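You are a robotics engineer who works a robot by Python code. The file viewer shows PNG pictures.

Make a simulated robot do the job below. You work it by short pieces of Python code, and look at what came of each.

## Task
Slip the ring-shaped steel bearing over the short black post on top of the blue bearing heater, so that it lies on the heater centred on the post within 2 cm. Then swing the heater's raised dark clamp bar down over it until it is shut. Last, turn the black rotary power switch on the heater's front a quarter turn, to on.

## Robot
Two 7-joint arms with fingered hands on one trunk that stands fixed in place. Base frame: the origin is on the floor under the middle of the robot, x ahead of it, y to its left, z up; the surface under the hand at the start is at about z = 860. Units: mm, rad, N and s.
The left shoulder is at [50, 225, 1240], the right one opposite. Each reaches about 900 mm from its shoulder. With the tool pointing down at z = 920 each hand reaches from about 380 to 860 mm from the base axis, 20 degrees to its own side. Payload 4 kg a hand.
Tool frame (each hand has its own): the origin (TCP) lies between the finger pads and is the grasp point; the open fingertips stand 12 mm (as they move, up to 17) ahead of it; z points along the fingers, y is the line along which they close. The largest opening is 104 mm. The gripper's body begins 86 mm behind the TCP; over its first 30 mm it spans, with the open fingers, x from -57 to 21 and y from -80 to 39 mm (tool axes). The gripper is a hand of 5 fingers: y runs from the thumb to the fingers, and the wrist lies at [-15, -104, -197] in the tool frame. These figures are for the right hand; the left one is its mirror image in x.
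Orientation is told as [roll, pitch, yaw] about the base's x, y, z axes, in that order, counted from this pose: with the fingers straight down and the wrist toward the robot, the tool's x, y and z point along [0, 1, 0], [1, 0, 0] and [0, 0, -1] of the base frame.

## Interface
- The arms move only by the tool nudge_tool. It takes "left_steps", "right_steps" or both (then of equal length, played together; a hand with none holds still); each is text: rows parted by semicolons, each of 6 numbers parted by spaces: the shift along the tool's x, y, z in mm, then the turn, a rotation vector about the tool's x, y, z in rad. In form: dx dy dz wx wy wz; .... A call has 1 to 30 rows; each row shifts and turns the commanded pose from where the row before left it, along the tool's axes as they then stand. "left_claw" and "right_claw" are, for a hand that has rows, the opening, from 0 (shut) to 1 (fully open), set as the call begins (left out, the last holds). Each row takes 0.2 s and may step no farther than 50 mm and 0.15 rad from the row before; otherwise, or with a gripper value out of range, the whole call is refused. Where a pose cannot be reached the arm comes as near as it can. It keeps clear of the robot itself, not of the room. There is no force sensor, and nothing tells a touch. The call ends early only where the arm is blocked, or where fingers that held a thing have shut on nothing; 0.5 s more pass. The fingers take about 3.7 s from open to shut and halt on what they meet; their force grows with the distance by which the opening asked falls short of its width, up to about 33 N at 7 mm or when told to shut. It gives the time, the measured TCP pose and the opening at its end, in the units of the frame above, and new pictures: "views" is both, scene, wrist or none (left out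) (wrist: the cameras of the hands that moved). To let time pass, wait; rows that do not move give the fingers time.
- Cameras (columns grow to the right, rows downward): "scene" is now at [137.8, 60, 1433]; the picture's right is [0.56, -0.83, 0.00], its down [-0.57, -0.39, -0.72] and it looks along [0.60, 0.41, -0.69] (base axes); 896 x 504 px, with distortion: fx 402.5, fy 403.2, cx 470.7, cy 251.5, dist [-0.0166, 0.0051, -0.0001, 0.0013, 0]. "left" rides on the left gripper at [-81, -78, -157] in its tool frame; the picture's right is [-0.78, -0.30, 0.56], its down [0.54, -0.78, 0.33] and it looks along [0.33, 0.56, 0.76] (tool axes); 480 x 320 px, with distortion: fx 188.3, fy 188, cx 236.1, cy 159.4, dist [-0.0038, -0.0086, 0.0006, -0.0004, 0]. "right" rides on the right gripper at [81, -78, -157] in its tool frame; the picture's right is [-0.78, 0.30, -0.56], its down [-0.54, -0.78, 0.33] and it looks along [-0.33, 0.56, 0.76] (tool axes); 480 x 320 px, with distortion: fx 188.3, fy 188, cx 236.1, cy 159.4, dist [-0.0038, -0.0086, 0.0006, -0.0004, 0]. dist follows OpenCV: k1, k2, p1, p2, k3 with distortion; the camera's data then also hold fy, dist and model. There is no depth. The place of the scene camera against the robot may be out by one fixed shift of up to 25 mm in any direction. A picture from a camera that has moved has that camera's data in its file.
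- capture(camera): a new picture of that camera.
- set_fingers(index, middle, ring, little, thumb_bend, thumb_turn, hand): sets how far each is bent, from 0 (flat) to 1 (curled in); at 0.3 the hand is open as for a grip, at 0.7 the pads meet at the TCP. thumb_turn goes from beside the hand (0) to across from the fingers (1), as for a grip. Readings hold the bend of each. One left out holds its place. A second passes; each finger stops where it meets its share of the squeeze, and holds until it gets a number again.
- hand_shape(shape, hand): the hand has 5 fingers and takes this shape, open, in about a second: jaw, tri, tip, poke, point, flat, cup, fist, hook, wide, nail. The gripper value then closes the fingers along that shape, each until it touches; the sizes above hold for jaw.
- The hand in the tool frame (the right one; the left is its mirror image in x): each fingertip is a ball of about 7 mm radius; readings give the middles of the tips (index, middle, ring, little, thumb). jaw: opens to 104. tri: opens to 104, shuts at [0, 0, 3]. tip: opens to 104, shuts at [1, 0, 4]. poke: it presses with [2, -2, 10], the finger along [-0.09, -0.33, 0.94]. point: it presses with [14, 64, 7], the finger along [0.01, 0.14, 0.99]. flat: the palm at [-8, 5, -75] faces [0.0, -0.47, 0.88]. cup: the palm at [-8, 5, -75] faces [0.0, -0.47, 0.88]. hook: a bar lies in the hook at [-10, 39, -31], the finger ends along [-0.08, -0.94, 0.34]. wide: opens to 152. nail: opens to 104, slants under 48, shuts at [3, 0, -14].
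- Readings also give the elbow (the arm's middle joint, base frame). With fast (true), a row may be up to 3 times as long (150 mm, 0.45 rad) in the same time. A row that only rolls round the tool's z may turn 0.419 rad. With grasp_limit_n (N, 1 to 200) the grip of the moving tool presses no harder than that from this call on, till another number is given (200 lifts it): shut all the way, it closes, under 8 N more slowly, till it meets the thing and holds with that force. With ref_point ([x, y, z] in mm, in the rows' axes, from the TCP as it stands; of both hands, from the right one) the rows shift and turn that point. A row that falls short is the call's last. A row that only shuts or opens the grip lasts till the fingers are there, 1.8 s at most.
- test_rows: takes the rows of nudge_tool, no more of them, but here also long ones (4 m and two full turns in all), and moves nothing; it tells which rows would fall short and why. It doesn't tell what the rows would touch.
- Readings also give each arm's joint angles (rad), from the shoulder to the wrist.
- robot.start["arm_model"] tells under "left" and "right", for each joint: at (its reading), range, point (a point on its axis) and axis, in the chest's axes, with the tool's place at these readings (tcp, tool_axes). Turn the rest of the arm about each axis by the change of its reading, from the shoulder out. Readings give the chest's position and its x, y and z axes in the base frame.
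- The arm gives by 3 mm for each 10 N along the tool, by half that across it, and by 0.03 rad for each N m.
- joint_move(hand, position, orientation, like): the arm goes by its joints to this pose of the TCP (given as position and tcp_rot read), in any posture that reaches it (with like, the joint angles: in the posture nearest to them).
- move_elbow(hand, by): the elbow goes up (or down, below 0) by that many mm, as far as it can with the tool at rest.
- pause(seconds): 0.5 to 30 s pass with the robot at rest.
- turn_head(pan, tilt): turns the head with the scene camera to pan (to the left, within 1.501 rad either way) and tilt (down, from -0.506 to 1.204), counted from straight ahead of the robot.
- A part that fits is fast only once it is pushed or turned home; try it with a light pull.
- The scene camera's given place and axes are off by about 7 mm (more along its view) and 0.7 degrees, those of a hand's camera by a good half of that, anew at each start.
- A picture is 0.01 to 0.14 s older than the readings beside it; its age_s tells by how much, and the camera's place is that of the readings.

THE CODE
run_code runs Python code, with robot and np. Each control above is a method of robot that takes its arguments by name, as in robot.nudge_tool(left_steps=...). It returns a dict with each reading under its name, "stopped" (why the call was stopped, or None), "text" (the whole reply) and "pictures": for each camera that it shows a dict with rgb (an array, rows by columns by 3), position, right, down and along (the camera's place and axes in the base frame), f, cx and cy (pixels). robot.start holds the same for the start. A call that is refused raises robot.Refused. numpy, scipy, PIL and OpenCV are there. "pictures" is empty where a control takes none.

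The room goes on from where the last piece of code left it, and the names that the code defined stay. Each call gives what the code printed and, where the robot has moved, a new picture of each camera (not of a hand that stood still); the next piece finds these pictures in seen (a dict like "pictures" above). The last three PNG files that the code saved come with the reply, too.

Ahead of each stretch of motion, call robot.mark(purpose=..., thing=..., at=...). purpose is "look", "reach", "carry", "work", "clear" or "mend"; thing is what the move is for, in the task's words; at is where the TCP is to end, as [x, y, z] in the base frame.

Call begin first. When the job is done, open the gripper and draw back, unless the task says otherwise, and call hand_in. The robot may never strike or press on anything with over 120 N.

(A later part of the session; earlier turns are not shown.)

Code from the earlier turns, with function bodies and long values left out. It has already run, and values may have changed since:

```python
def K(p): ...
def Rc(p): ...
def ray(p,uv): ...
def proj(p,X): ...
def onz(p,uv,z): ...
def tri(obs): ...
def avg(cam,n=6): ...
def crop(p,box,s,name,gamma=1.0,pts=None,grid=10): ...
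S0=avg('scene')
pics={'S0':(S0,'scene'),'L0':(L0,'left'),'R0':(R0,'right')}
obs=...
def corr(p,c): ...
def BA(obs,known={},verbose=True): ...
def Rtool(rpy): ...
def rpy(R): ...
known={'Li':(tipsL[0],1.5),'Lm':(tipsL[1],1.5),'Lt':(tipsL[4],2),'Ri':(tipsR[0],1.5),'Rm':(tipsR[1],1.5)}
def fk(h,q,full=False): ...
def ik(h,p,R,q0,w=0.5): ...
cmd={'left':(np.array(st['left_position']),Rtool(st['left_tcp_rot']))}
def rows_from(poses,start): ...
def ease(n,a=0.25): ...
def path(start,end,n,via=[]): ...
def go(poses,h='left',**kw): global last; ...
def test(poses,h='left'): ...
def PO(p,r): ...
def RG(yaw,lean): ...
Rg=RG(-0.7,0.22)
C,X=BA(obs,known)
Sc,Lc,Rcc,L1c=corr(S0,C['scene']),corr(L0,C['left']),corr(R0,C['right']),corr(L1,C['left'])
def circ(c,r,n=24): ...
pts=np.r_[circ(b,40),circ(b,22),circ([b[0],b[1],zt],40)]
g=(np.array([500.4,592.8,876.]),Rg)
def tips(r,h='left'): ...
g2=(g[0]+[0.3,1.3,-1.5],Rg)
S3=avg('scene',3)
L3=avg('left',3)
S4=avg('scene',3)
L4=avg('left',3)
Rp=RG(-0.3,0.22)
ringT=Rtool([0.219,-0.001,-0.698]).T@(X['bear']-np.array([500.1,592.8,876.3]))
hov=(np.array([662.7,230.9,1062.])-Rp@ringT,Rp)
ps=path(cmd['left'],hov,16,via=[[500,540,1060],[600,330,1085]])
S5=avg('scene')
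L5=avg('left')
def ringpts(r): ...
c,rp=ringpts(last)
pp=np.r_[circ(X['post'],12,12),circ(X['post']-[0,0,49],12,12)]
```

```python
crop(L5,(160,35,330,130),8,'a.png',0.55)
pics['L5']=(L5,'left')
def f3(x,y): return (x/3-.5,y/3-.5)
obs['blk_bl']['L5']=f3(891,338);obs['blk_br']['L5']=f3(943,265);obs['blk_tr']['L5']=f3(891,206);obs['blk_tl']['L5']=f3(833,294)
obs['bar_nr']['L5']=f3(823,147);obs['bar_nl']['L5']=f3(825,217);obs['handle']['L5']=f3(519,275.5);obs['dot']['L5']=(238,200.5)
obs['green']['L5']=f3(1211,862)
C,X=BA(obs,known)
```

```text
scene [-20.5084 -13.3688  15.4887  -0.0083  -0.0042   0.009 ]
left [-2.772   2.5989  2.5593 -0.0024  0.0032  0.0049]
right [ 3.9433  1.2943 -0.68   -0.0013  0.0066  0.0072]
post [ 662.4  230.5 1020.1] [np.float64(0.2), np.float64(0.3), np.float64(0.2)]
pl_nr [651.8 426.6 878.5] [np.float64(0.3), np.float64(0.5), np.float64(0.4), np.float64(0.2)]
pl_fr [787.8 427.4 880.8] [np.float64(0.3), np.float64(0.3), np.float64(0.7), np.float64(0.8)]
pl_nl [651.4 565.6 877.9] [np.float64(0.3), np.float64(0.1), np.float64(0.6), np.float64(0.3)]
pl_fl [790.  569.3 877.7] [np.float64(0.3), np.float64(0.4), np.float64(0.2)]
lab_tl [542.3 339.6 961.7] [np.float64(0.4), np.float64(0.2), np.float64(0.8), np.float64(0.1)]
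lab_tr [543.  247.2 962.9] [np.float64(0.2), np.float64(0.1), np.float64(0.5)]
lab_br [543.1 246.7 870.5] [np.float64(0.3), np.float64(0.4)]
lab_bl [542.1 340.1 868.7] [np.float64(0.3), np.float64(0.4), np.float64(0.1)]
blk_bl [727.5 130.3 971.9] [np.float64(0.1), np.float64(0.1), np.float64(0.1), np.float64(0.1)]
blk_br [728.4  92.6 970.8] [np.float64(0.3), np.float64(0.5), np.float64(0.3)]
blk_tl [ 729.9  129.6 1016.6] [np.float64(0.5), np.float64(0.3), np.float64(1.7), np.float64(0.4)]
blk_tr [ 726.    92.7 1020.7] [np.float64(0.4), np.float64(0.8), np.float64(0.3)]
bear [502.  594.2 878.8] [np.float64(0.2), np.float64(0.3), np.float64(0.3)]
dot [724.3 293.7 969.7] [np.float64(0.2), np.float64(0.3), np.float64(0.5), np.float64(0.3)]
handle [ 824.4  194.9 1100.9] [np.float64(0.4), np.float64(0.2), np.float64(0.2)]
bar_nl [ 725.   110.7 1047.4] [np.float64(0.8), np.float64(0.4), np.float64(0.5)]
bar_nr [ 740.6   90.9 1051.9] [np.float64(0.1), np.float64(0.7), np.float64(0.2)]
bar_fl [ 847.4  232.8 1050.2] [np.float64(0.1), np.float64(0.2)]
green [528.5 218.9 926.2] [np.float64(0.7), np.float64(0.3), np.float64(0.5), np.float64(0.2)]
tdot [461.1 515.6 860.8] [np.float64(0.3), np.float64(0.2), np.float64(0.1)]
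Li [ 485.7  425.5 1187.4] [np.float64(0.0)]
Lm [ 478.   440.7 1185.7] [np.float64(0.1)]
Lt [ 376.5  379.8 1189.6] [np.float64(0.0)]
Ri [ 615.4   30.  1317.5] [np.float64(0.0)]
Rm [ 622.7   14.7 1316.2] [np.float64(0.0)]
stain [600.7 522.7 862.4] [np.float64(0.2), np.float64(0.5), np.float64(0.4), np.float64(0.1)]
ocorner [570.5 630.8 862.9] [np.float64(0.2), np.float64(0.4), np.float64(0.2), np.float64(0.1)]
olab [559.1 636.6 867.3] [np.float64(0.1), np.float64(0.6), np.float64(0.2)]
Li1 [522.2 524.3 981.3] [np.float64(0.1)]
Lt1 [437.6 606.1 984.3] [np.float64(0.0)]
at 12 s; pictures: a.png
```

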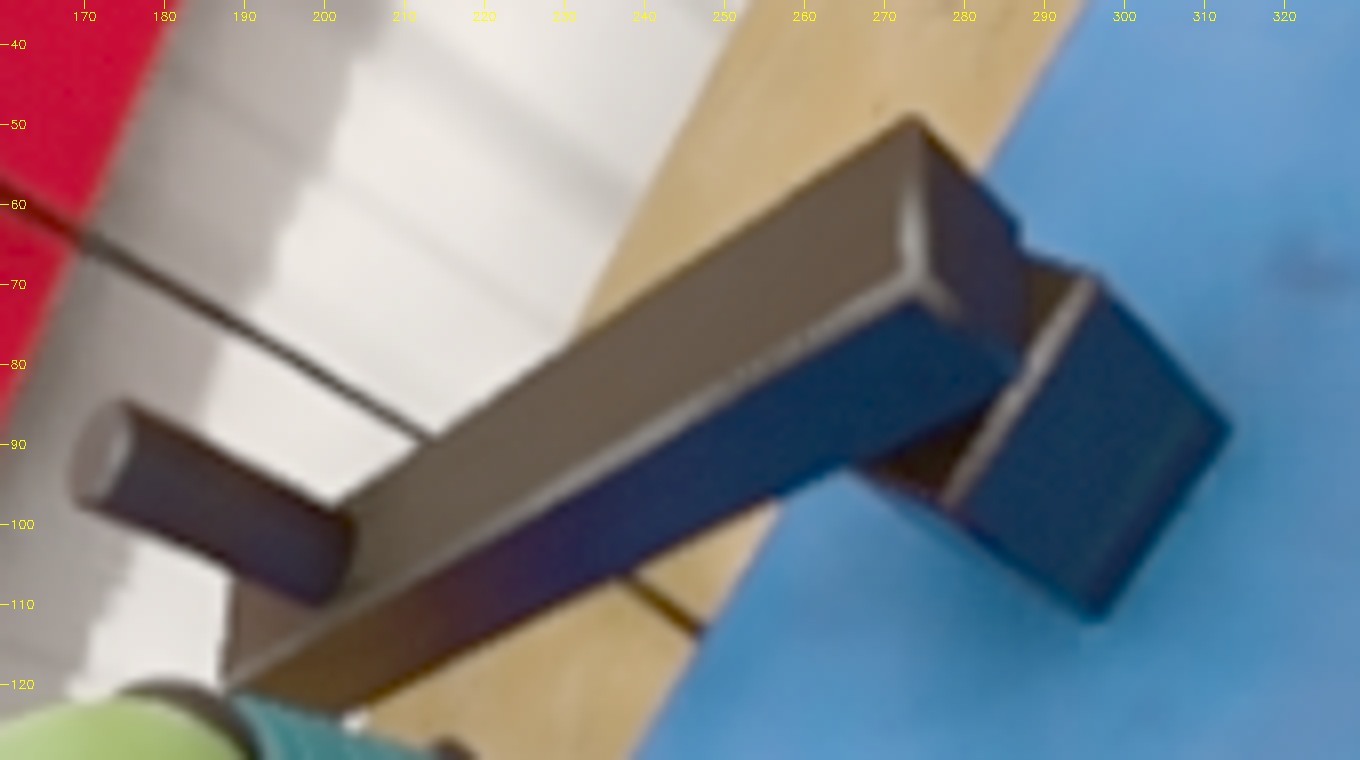

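```python
Sc=corr(S0,C['scene'])
dn=(np.array([661.5,229.3,985.3]),Rp)
robot.mark(purpose='carry',thing='ring-shaped steel bearing',at=dn[0].tolist())
go(path(cmd['left'],dn,8))
S6=avg('scene',4);L6=avg('left',4)
c,rp=ringpts(last);print(c)
pp=np.r_[circ(X['post'],12,12)]
crop(L6,(190,130,330,270),8,'a.png',0.7,pts=proj(corr(L6,C['left']),np.r_[rp,pp]))
crop(S6,(510,160,650,290),8,'c.png',0.7,pts=proj(Sc,np.r_[rp,pp]))
```

```text
stopped None t 14.2
cmd [661.5 229.3 985.3] [ 0.22  0.   -0.3 ]
position [661.3, 229.2, 985.9]
tcp_rot [0.222, 0.001, -0.305]
gripper_width 60.4
bend [0.42, 0.42, 1.0, 1.0, 0.52, 0.99]
fingertips [[-8.6, 44.1, 4.2], [9.6, 41.7, 3.5], [25.6, -5.3, -64.6], [37.4, -4.9, -71.5], [-1.2, -41.8, 4.6]]
joint angles [0.864, 0.532, -0.63, 1.583, 0.555, -1.431, 0.169]
elbow [291.6, 390.0, 1053.4]
[662.10766612 230.56842473 988.68751326]
at 14 s; pictures: scene, left, a.png, c.png
```

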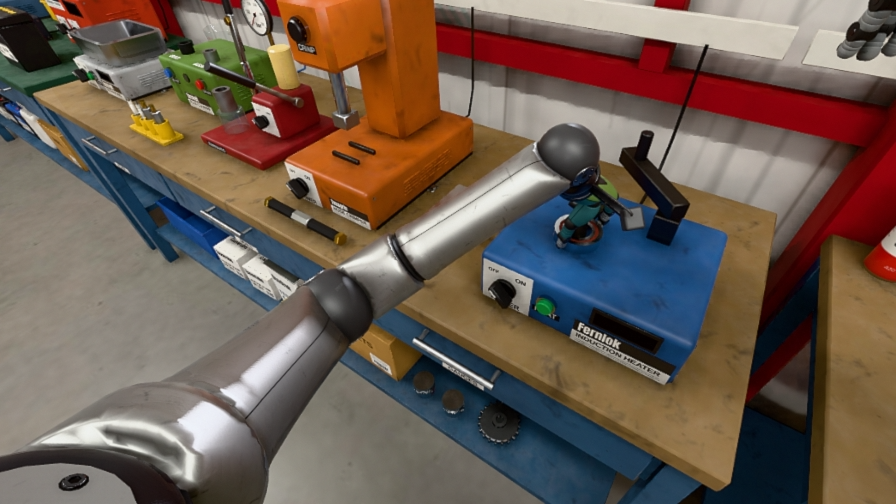

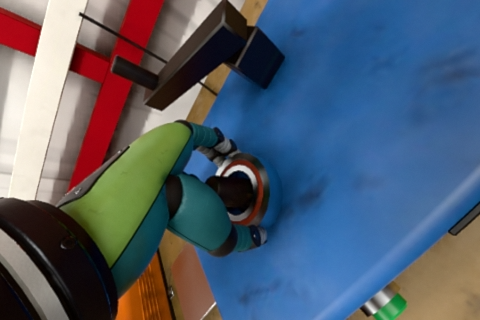

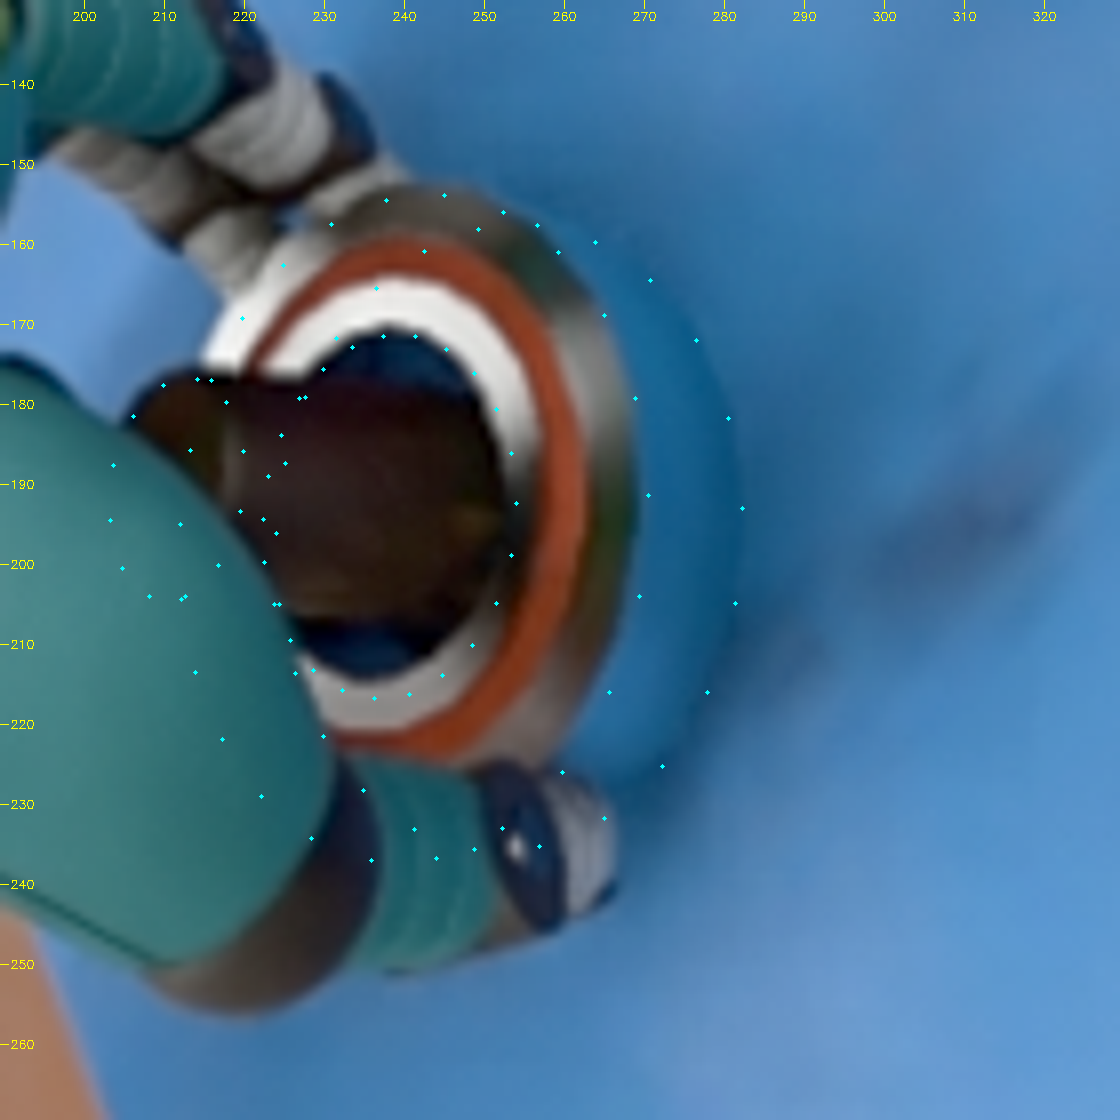

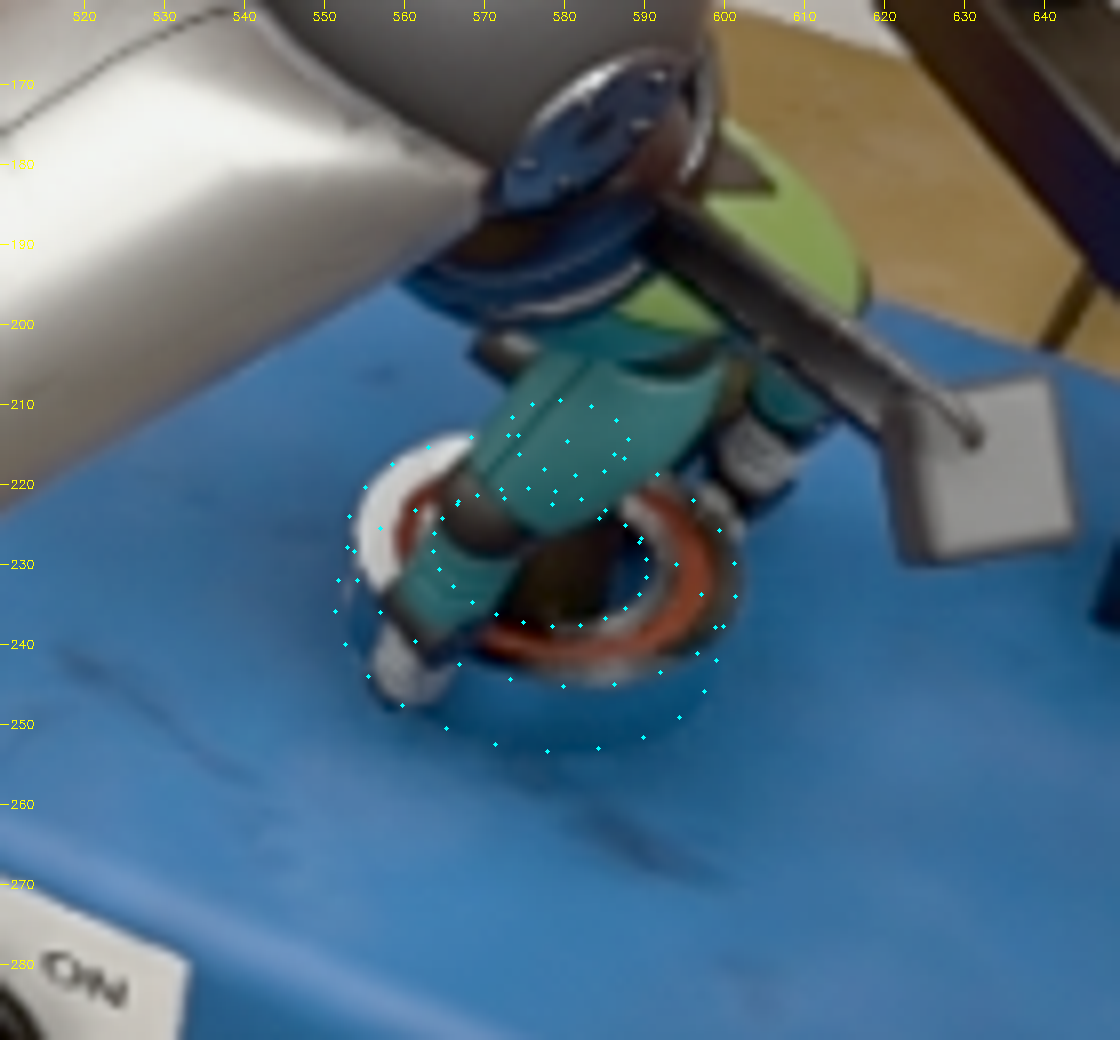

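```python
L5c=corr(L5,C['left']);L6c=corr(L6,C['left'])
print('strip',tri([(Sc,(707,45)),(L5c,(117,34)),(L6c,(80,14))]))
print('bench back',onz(Sc,(776,213),860))
print('red beam corner',tri([(Sc,(663.5,72.5)),(L5c,(133,93.5))]))
crop(L6,(100,0,300,120),7,'a.png',0.55,pts=proj(L6c,[X[k] for k in ['handle','bar_fl','bar_nl','blk_bl','blk_br','blk_tl','blk_tr']]))
piv=np.array([745.5,111.5]);hd=X['handle'][:2];rad=np.linalg.norm(hd-piv);a0=np.arctan2(*(hd-piv)[::-1]);a1=np.arctan2(*(X['post'][:2]-piv)[::-1]);print(rad,np.degrees([a0,a1]))
Rh=Rtool([0,-0.3,-0.55])
d2=(dn[0]-[0,0,1.0],Rp)
up=(d2[0]+[0,0,45],Rp)
ovr=(np.r_[hd,1135.]+[-8,3,0],Rh)
def swing(a_from,a_to,n,z=1083):
    out=[]
    for s in ease(n,0.15):
        a=a_from+(a_to-a_from)*s;f=(a-a0)/(a1-a0)
        out.append((np.r_[piv+rad*np.array([np.cos(a),np.sin(a)]),z],Rtool([0,-0.3,-0.55+0.8*f])))
    return out
ps=[d2,up,ovr,(np.r_[hd,1083.],Rh)]+swing(a0,a1,8)
test(ps)
q=np.array(last['left_joint angles'])
for p,R in ps:
    q,e=ik('left',p,R,q);pt=fk('left',q,True)[2];print(q.round(2),round(e,1),pt[3].round(),pt[5].round(),(p+R@[-81,-78,-157]).round())
```

```text
strip (array([1157.59994057,  187.33041622, 1156.38529664]), [0.6, 0.9, 1.4])
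bench back [1111.13633573  -78.99429397  860.        ]
red beam corner (array([1012.36750383,  248.88792907, 1121.85156519]), [22.7, 22.7])
114.82562959867704 [ 46.606327   124.94544257]
every row is in reach
left fingertips at the last pose, as now bent (base frame): [[723.0, 207.0, 1093.0], [718.0, 224.0, 1093.0], [650.0, 223.0, 1144.0], [645.0, 235.0, 1150.0], [642.0, 195.0, 1069.0]]
[ 0.86  0.53 -0.63  1.58  0.55 -1.43  0.17] 0.0 [ 294.  392. 1052.] [ 553.  233. 1180.] [ 553.  144. 1120.]
[ 0.94  0.53 -0.61  1.6   0.59 -1.51  0.17] 0.0 [ 308.  391. 1070.] [ 553.  233. 1225.] [ 553.  144. 1165.]
[ 1.31  0.27 -0.41  0.77  0.92 -1.14 -0.46] 0.0 [ 383.  310. 1170.] [ 690.  293. 1293.] [ 671.  192. 1262.]
[ 1.25  0.25 -0.41  0.72  0.93 -1.06 -0.52] 0.0 [ 380.  303. 1150.] [ 698.  290. 1241.] [ 679.  189. 1210.]
[ 1.21  0.28 -0.41  0.82  0.89 -1.07 -0.42] 0.0 [ 373.  313. 1136.] [ 686.  290. 1241.] [ 672.  188. 1210.]
[ 1.11  0.33 -0.41  1.04  0.76 -1.1  -0.2 ] 0.0 [ 357.  331. 1109.] [ 657.  287. 1241.] [ 655.  184. 1210.]
[ 1.03  0.37 -0.41  1.22  0.63 -1.16 -0.  ] 0.0 [ 343.  343. 1087.] [ 628.  278. 1241.] [ 639.  176. 1210.]
[ 0.97  0.38 -0.4   1.37  0.5  -1.23  0.17] 0.0 [ 330.  349. 1069.] [ 600.  264. 1241.] [ 622.  164. 1210.]
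[ 0.91  0.38 -0.4   1.5   0.38 -1.32  0.33] 0.0 [ 321.  349. 1055.] [ 574.  246. 1241.] [ 608.  148. 1210.]
[ 0.88  0.37 -0.42  1.61  0.25 -1.43  0.47] 0.0 [ 315.  344. 1043.] [ 550.  222. 1241.] [ 595.  129. 1210.]
[ 0.85  0.34 -0.44  1.69  0.12 -1.54  0.59] 0.0 [ 312.  334. 1035.] [ 530.  194. 1241.] [ 586.  107. 1210.]
[ 0.85  0.33 -0.46  1.72  0.07 -1.59  0.64] 0.0 [ 313.  329. 1032.] [ 523.  181. 1241.] [ 583.   97. 1210.]
at 14 s; pictures: scene, a.png
```

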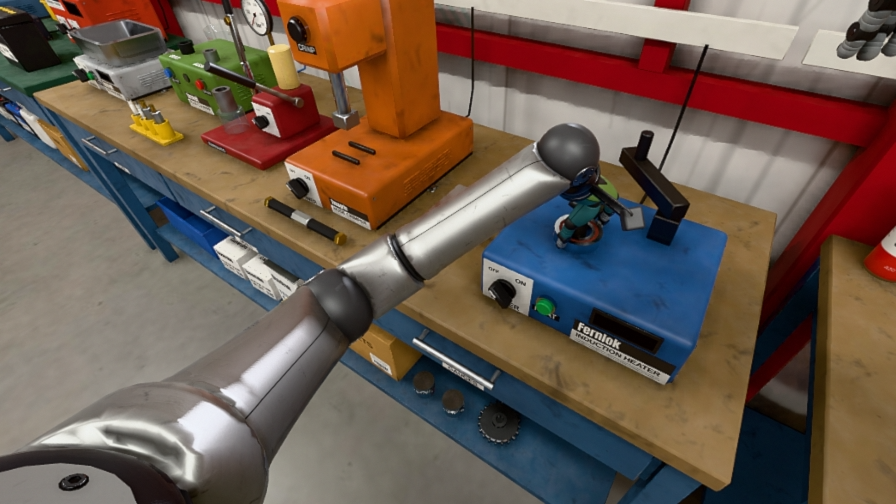

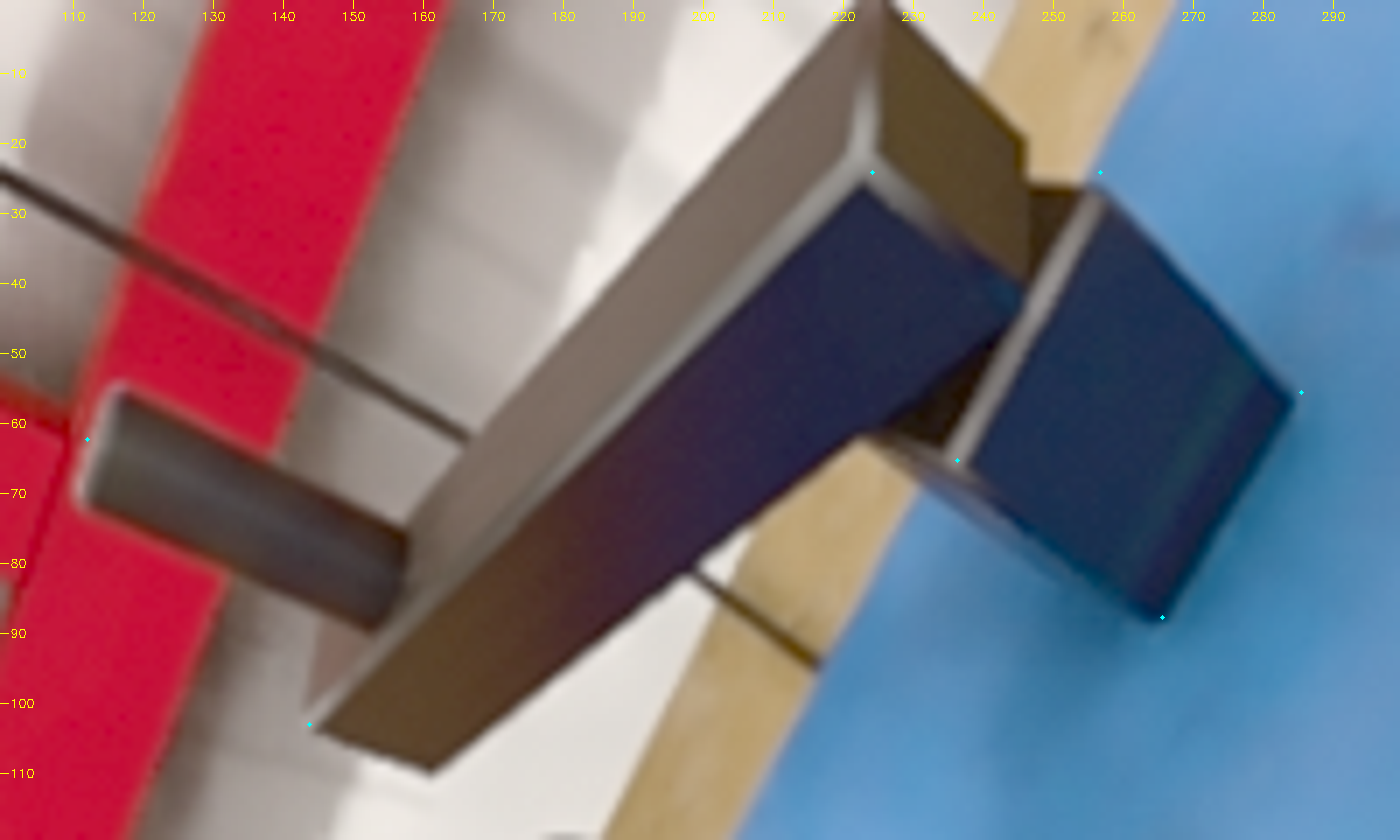

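```python
robot.mark(purpose='clear',thing='ring-shaped steel bearing',at=d2[0].tolist())
go([d2]*5,left_claw=1.0)
if last['left_gripper_width']>92:
    ovr=(np.r_[hd,1112.]+[-4,1,0],Rh)
    ps=path(cmd['left'],ovr,12,via=[[661,229,1090],[720,218,1165]])
    print(np.array([np.r_[p,p+R@[-9,59,3],p+R@[0,-60,2]] for p,R in ps]).round())
    robot.mark(purpose='reach',thing='dark clamp bar',at=[824,195,1083])
    go(ps)
S7=avg('scene',4);L7=avg('left',4)
hp=np.r_[circ(X['handle'],10,12),circ(X['handle']-[0,0,51],10,12)]
crop(L7,(160,90,400,320),5,'a.png',0.7,pts=proj(corr(L7,C['left']),np.r_[hp,pp]),grid=20)
crop(S7,(530,70,720,270),6,'c.png',0.7,pts=proj(Sc,np.r_[hp,pp]))
```

```text
stopped None t 15.7
cmd [661.5 229.3 984.3] [ 0.22  0.   -0.3 ]
position [660.6, 228.4, 984.5]
tcp_rot [0.222, 0.001, -0.305]
gripper_width 99.0
bend [0.3, 0.3, 0.96, 0.98, 0.34, 0.97]
fingertips [[-9.0, 58.4, 3.9], [8.5, 58.8, 3.3], [25.4, -6.7, -57.2], [37.4, -6.0, -64.1], [-0.1, -61.6, 1.1]]
joint angles [0.86, 0.532, -0.632, 1.585, 0.552, -1.428, 0.171]
elbow [294.0, 393.5, 1052.6]
[[ 662.  229.  989.  715.  204.  985.  604.  248.  987.]
 [ 662.  229. 1004.  716.  203. 1000.  605.  248. 1001.]
 [ 665.  229. 1028.  718.  201. 1026.  609.  249. 1023.]
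 [ 672.  227. 1056.  724.  198. 1056.  617.  249. 1049.]
 [ 684.  225. 1083.  735.  194. 1085.  629.  248. 1074.]
 [ 701.  221. 1106.  751.  189. 1110.  647.  246. 1095.]
 [ 724.  216. 1122.  773.  183. 1129.  672.  243. 1110.]
 [ 752.  211. 1129.  800.  176. 1138.  701.  238. 1115.]
 [ 780.  205. 1127.  827.  168. 1138.  730.  233. 1110.]
 [ 803.  200. 1120.  848.  163. 1133.  754.  229. 1102.]
 [ 816.  197. 1114.  860.  159. 1128.  768.  226. 1095.]
 [ 820.  196. 1112.  864.  158. 1127.  772.  226. 1092.]]
stopped None t 18.6
cmd [ 820.4  195.9 1112. ] [-0.   -0.3  -0.55]
position [819.6, 193.7, 1112.1]
tcp_rot [0.002, -0.302, -0.553]
gripper_width 96.9
bend [0.3, 0.3, 0.95, 0.96, 0.35, 0.97]
fingertips [[-9.0, 58.4, 3.9], [8.5, 58.8, 3.3], [24.4, -6.6, -55.8], [37.7, -8.5, -61.6], [0.3, -59.9, 1.4]]
joint angles [1.283, 0.272, -0.449, 0.764, 0.956, -1.096, -0.473]
elbow [379.4, 312.0, 1159.7]
at 20 s; pictures: scene, left, a.png, c.png
```

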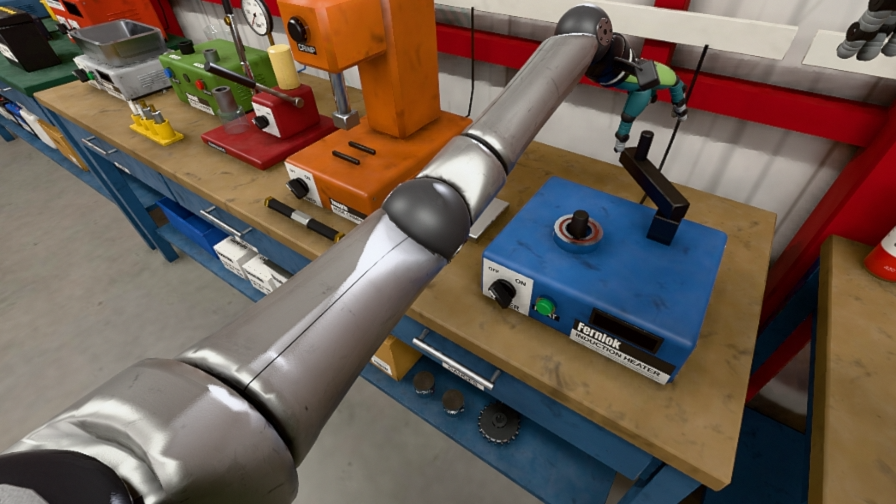

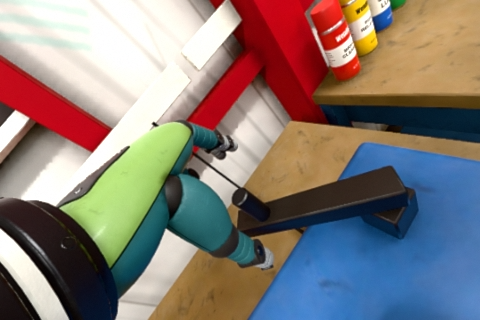

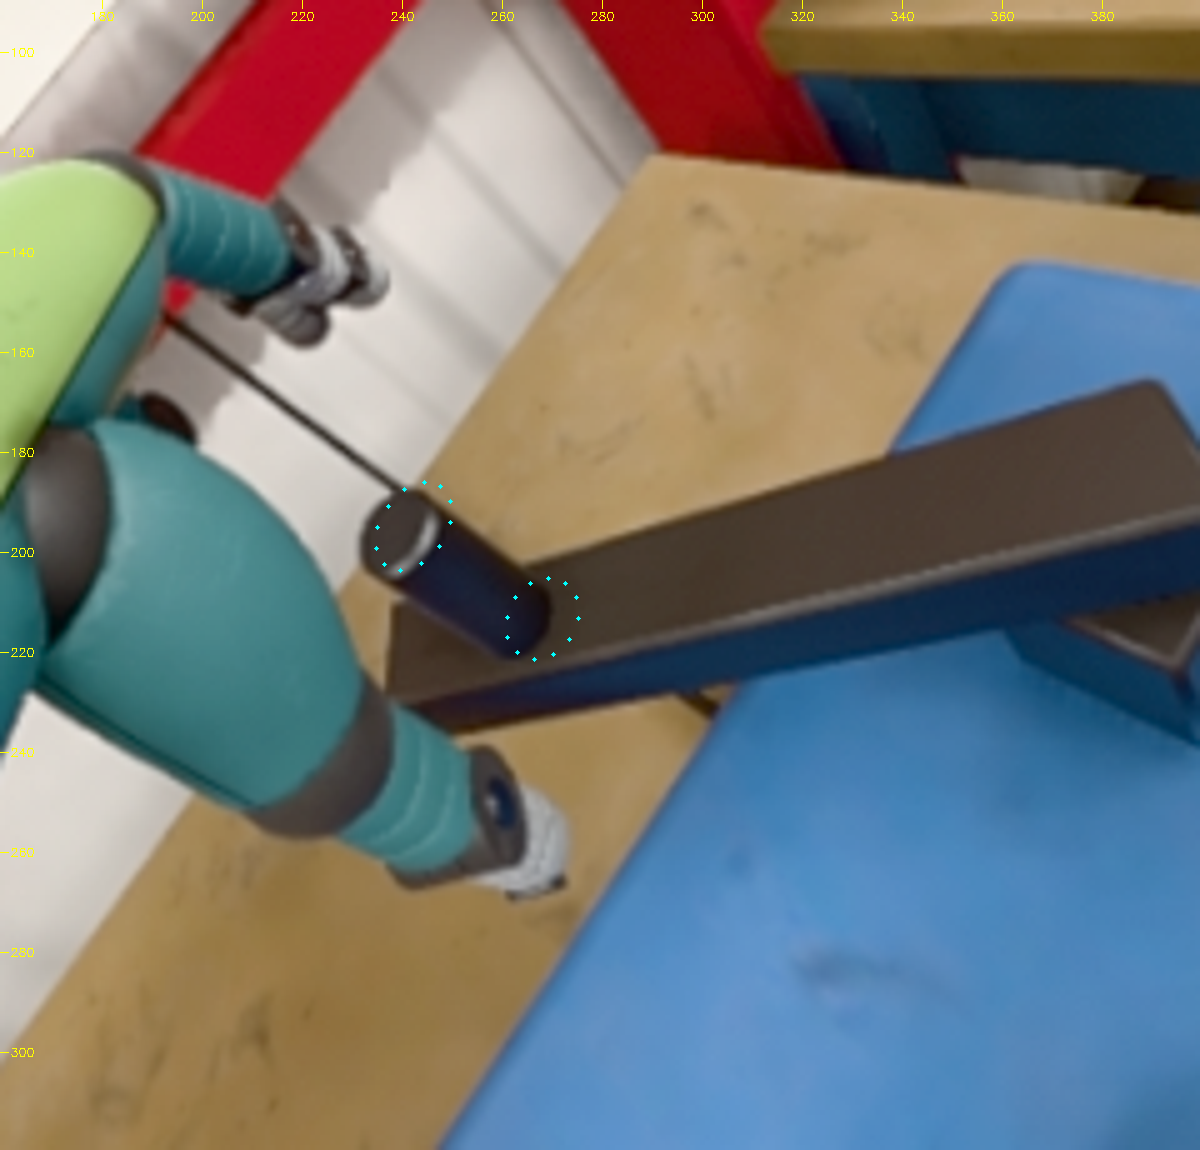

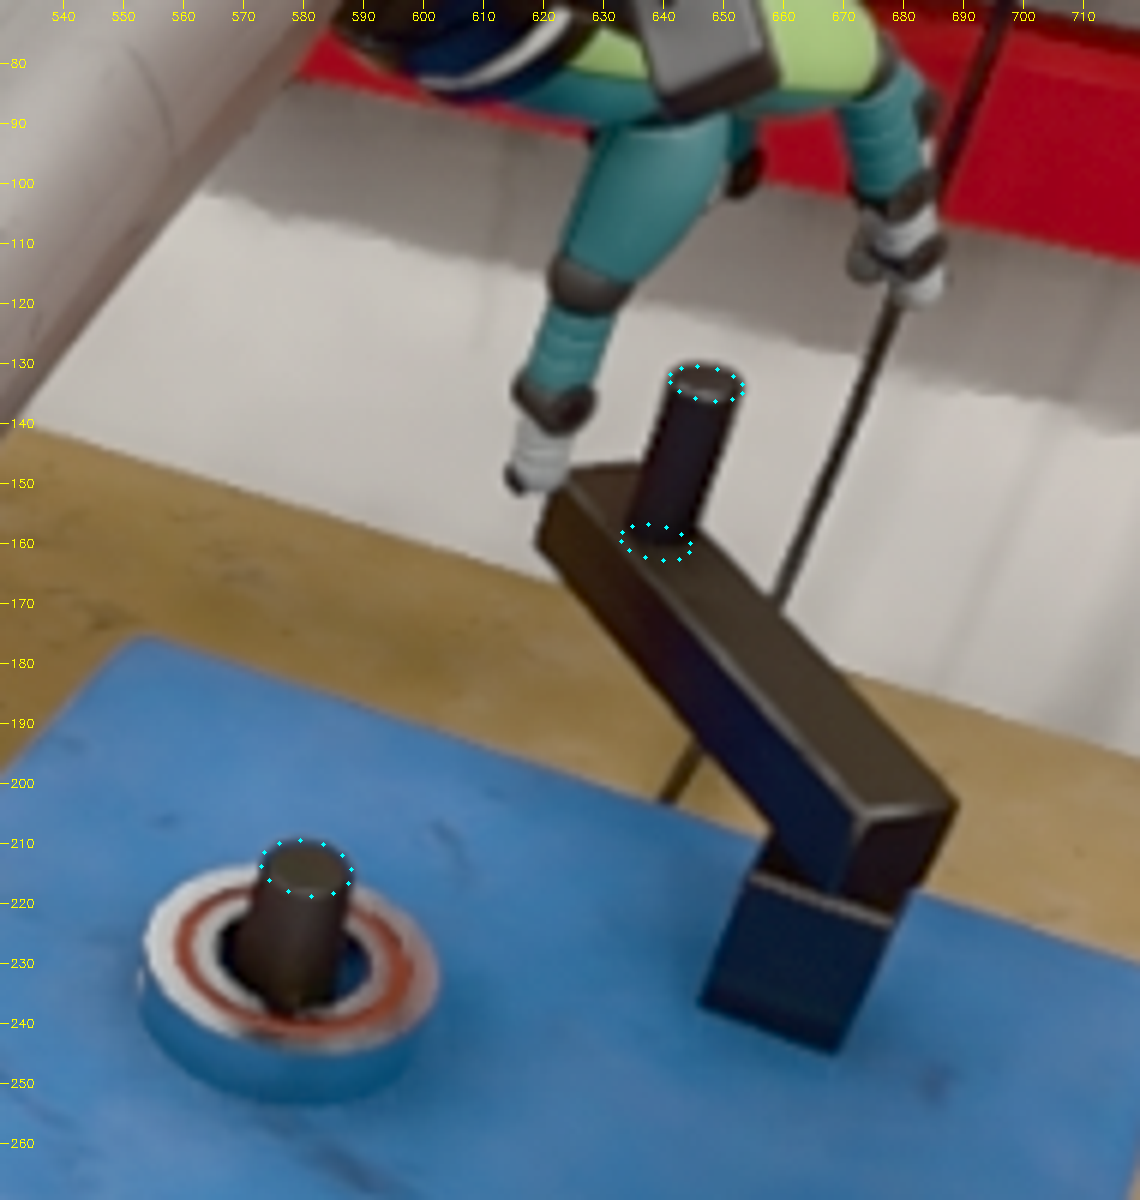

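```python
pics['L6']=(L6,'left');pics['L7']=(L7,'left')
def f7(x,y): return (100+x/7-.5,y/7-.5)
obs['handle']['L7']=(239.5,196.1);obs['handle']['L6']=f7(95,444)
obs['blk_bl']['L6']=f7(1158,628);obs['blk_br']['L6']=f7(1298,403);obs['bar_fl']['L6']=f7(302,726);obs['bar_nl']['L6']=f7(862,165)
obs['blk_tl']['L6']=f7(950,468);obs['blk_tr']['L6']=f7(1098,186)
obs['bar_fl']['L7']=(236,231)
C,X=BA(obs,known,False)
for n in ['post','handle','blk_bl','blk_br','blk_tl','blk_tr','bar_nl','bar_nr','bar_fl']: print(n,X[n].round(1),[np.linalg.norm(proj(corr(pics[k][0],C[pics[k][1]]),X[n])[0]-uv).round(1).item() for k,uv in obs[n].items()])
print(C)
Sc=corr(S0,C['scene']);L7c=corr(L7,C['left'])
print(tri([(Sc,(647.1,133.1)),(L7c,(239.5,196.1))]),onz(L7c,(239.5,196.1),X['handle'][2]))
crop(L7,(330,150,440,250),9,'a.png',0.55,pts=proj(L7c,[X[k] for k in ['bar_nr','bar_nl','blk_bl','blk_br','blk_tl','blk_tr']]+[[764,130,1019],[764,130,971]]))
```

```text
post [ 663.7  231.6 1017.3] [0.2, 0.2, 0.2]
handle [ 829.7  196.6 1096.5] [0.3, 0.6, 0.4, 0.2, 0.2]
blk_bl [729.6 131.6 968.3] [0.1, 0.2, 0.1, 0.7, 0.8]
blk_br [731.3  93.5 966.4] [0.5, 0.5, 0.7, 0.5]
blk_tl [ 731.8  130.9 1013.6] [0.3, 0.5, 1.7, 0.7, 0.6]
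blk_tr [ 729.3   93.6 1016. ] [0.4, 0.8, 1.2, 0.4]
bar_nl [ 724.5  111.5 1046.5] [0.6, 0.3, 0.7, 0.3]
bar_nr [ 741.8   91.6 1049.3] [0.2, 0.9, 0.3]
bar_fl [ 850.2  235.3 1047.8] [0.9, 0.2, 0.5, 1.0]
{'scene': array([-20.39974239, -12.77926988,  17.68709541,  -0.00865072,  -0.00486799,   0.00907371]), 'left': array([-1.18494361,  2.38198717,  5.59074032, -0.00410491,  0.00199803,  0.00336877]), 'right': array([ 3.58518757,  1.02990156,  0.43511898, -0.000133  ,  0.00682755,  0.00504922])}
(array([ 828.87396448,  196.84644108, 1097.34347854]), [0.0, 0.0]) [ 829.81071595  196.86438144 1096.51422627]
at 20 s; pictures: a.png
```

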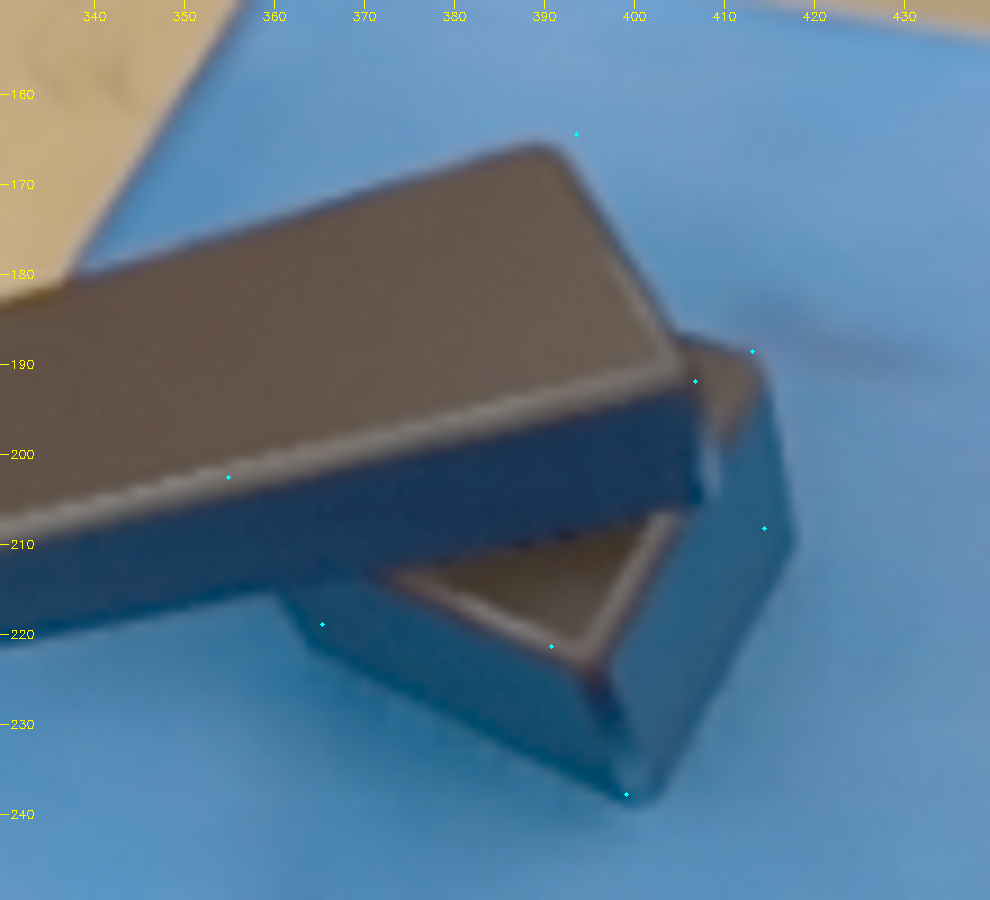

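```python
piv=np.array([747.8,113.5]);hd=np.array([828.3,198.3]);rad=np.linalg.norm(hd-piv);a0=np.arctan2(*(hd-piv)[::-1]);print(rad,np.degrees([a0,a1]))
gh=(np.r_[hd,1080.],Rh)
robot.mark(purpose='reach',thing='dark clamp bar',at=gh[0].tolist())
go(path(cmd['left'],gh,6)+[gh]*8,left_claw=0.0,grasp_limit_n=14)
S8=avg('scene',3);L8=avg('left',3)
print(tips(last).round(1))
crop(L8,(170,110,330,270),7,'a.png',0.7)
crop(S8,(590,80,720,240),7,'c.png',0.7)
```

```text
116.92429174470121 [ 46.49011677 124.94544257]
stopped None t 23.1
cmd [ 828.3  198.3 1080. ] [-0.   -0.3  -0.55]
position [829.0, 196.5, 1080.5]
tcp_rot [0.004, -0.302, -0.553]
gripper_width 17.0
bend [0.64, 0.59, 0.95, 0.96, 0.63, 1.0]
fingertips [[-9.4, 13.4, 5.4], [9.1, 20.2, 3.6], [24.4, -6.6, -55.8], [37.7, -8.5, -61.6], [-0.2, -16.9, 3.1]]
joint angles [1.265, 0.253, -0.438, 0.686, 0.969, -1.035, -0.541]
elbow [383.5, 303.2, 1153.4]
[[ 836.3  181.  1079.3]
 [ 851.1  193.6 1083.1]
 [ 822.2  229.1 1131.9]
 [ 826.1  242.3 1136.9]
 [ 816.   204.3 1072.5]]
at 23 s; pictures: scene, left, a.png, c.png
```

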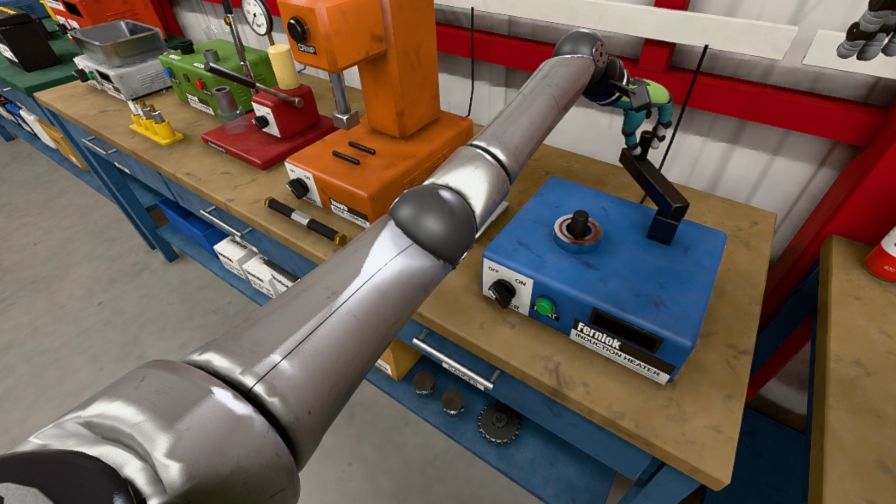

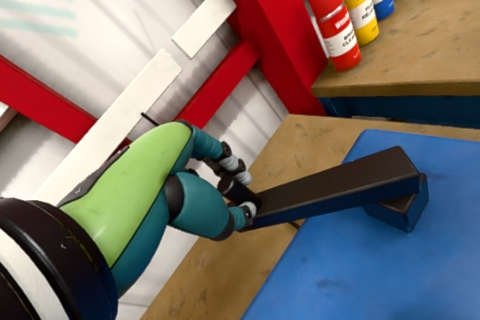

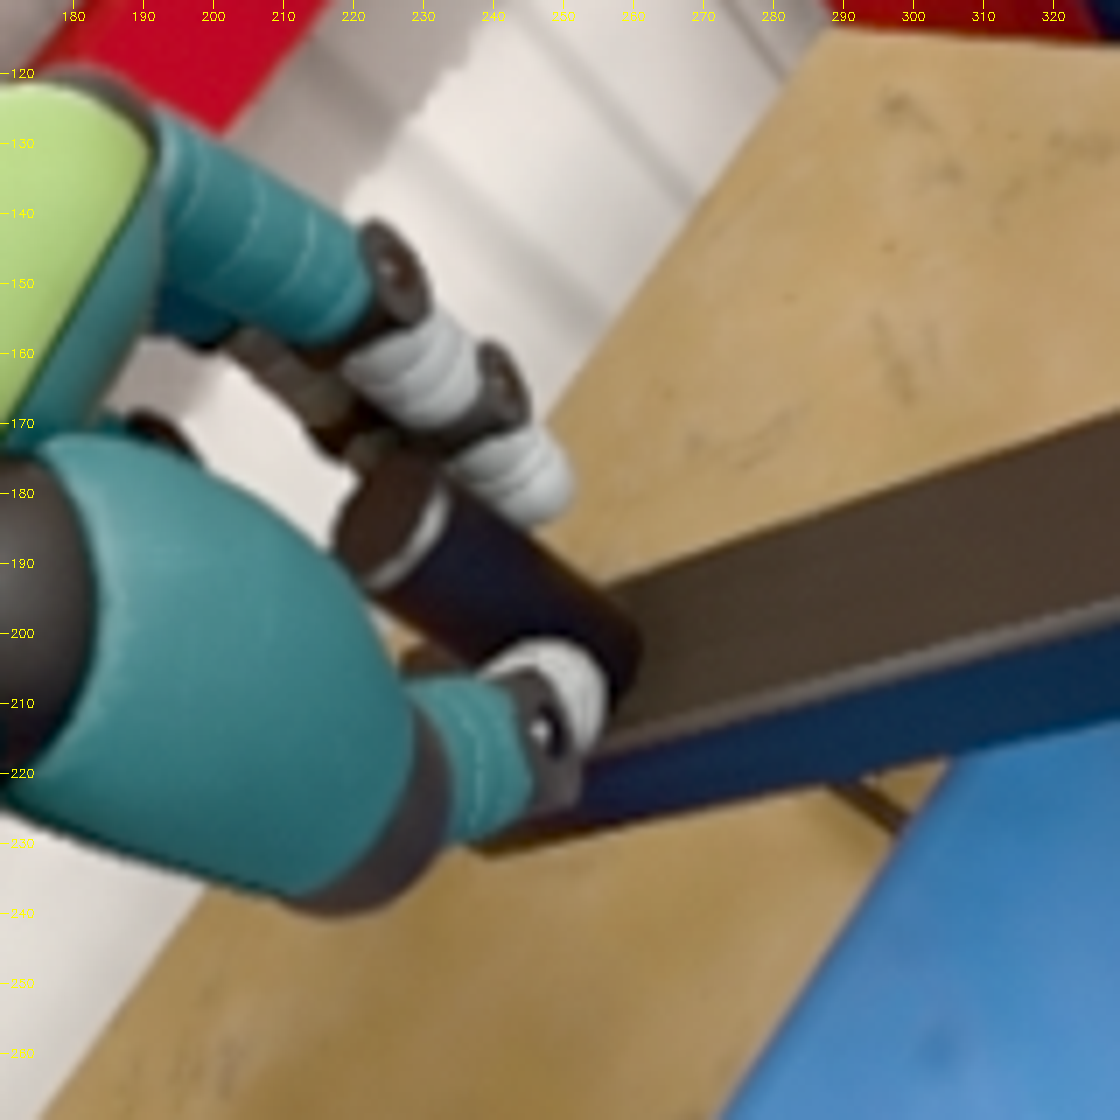

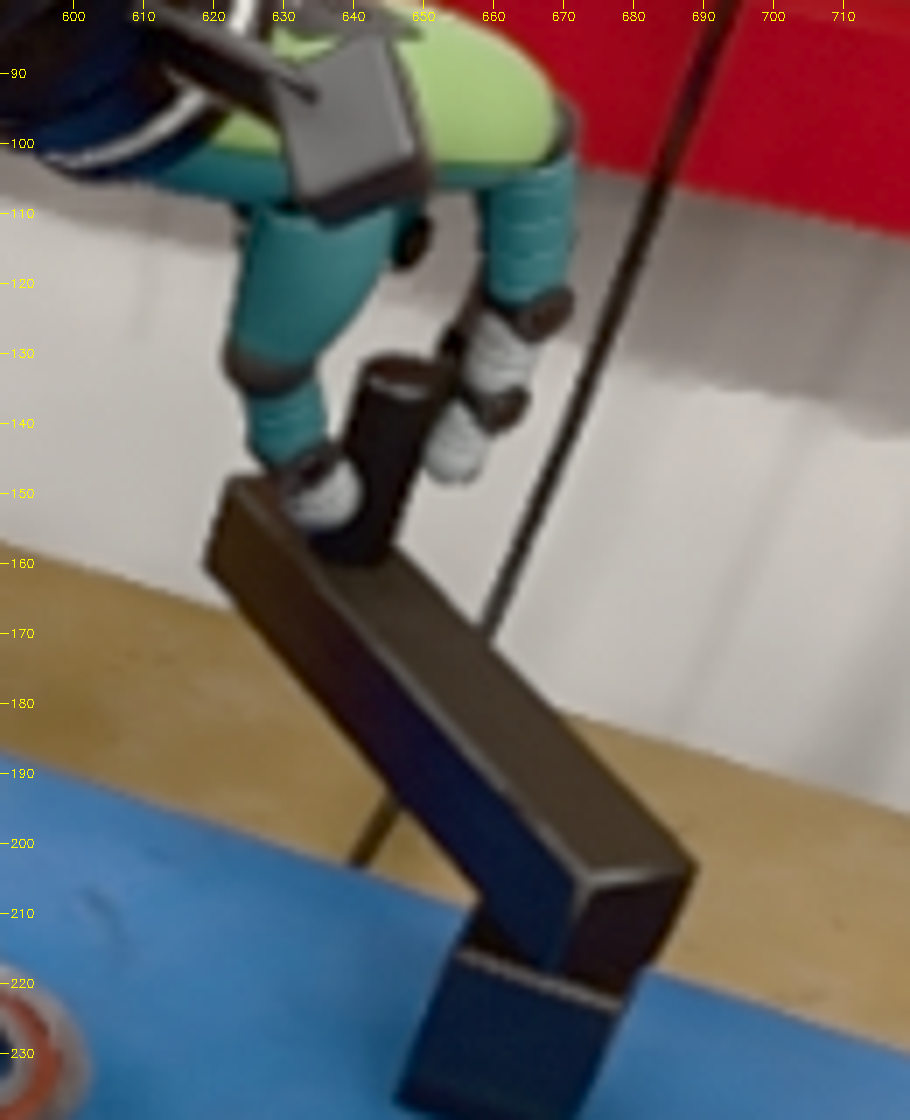

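```python
endp=np.r_[piv+rad*np.array([np.cos(a1),np.sin(a1)]),1080]
robot.mark(purpose='work',thing='dark clamp bar',at=endp.round().tolist())
am=a0+np.radians(18)
go(swing(a0,am,5,1080))
S9=avg('scene',3);L9=avg('left',3)
crop(L9,(170,110,330,270),7,'a.png',0.7)
crop(S9,(540,80,720,260),6,'c.png',0.7)
```

```text
stopped None t 24.6
cmd [ 798.2  219.  1080. ] [ 0.    -0.3   -0.366]
position [795.6, 215.8, 1080.1]
tcp_rot [0.002, -0.301, -0.368]
gripper_width 13.8
bend [0.69, 0.6, 1.0, 1.0, 0.65, 1.0]
fingertips [[-8.6, 9.1, 3.7], [9.8, 19.8, 4.4], [25.3, -5.7, -63.9], [36.3, -7.4, -69.3], [-1.4, -9.0, 2.2]]
joint angles [1.114, 0.358, -0.463, 1.052, 0.782, -1.082, -0.159]
elbow [356.8, 340.0, 1109.3]
at 25 s; pictures: scene, left, a.png, c.png
```

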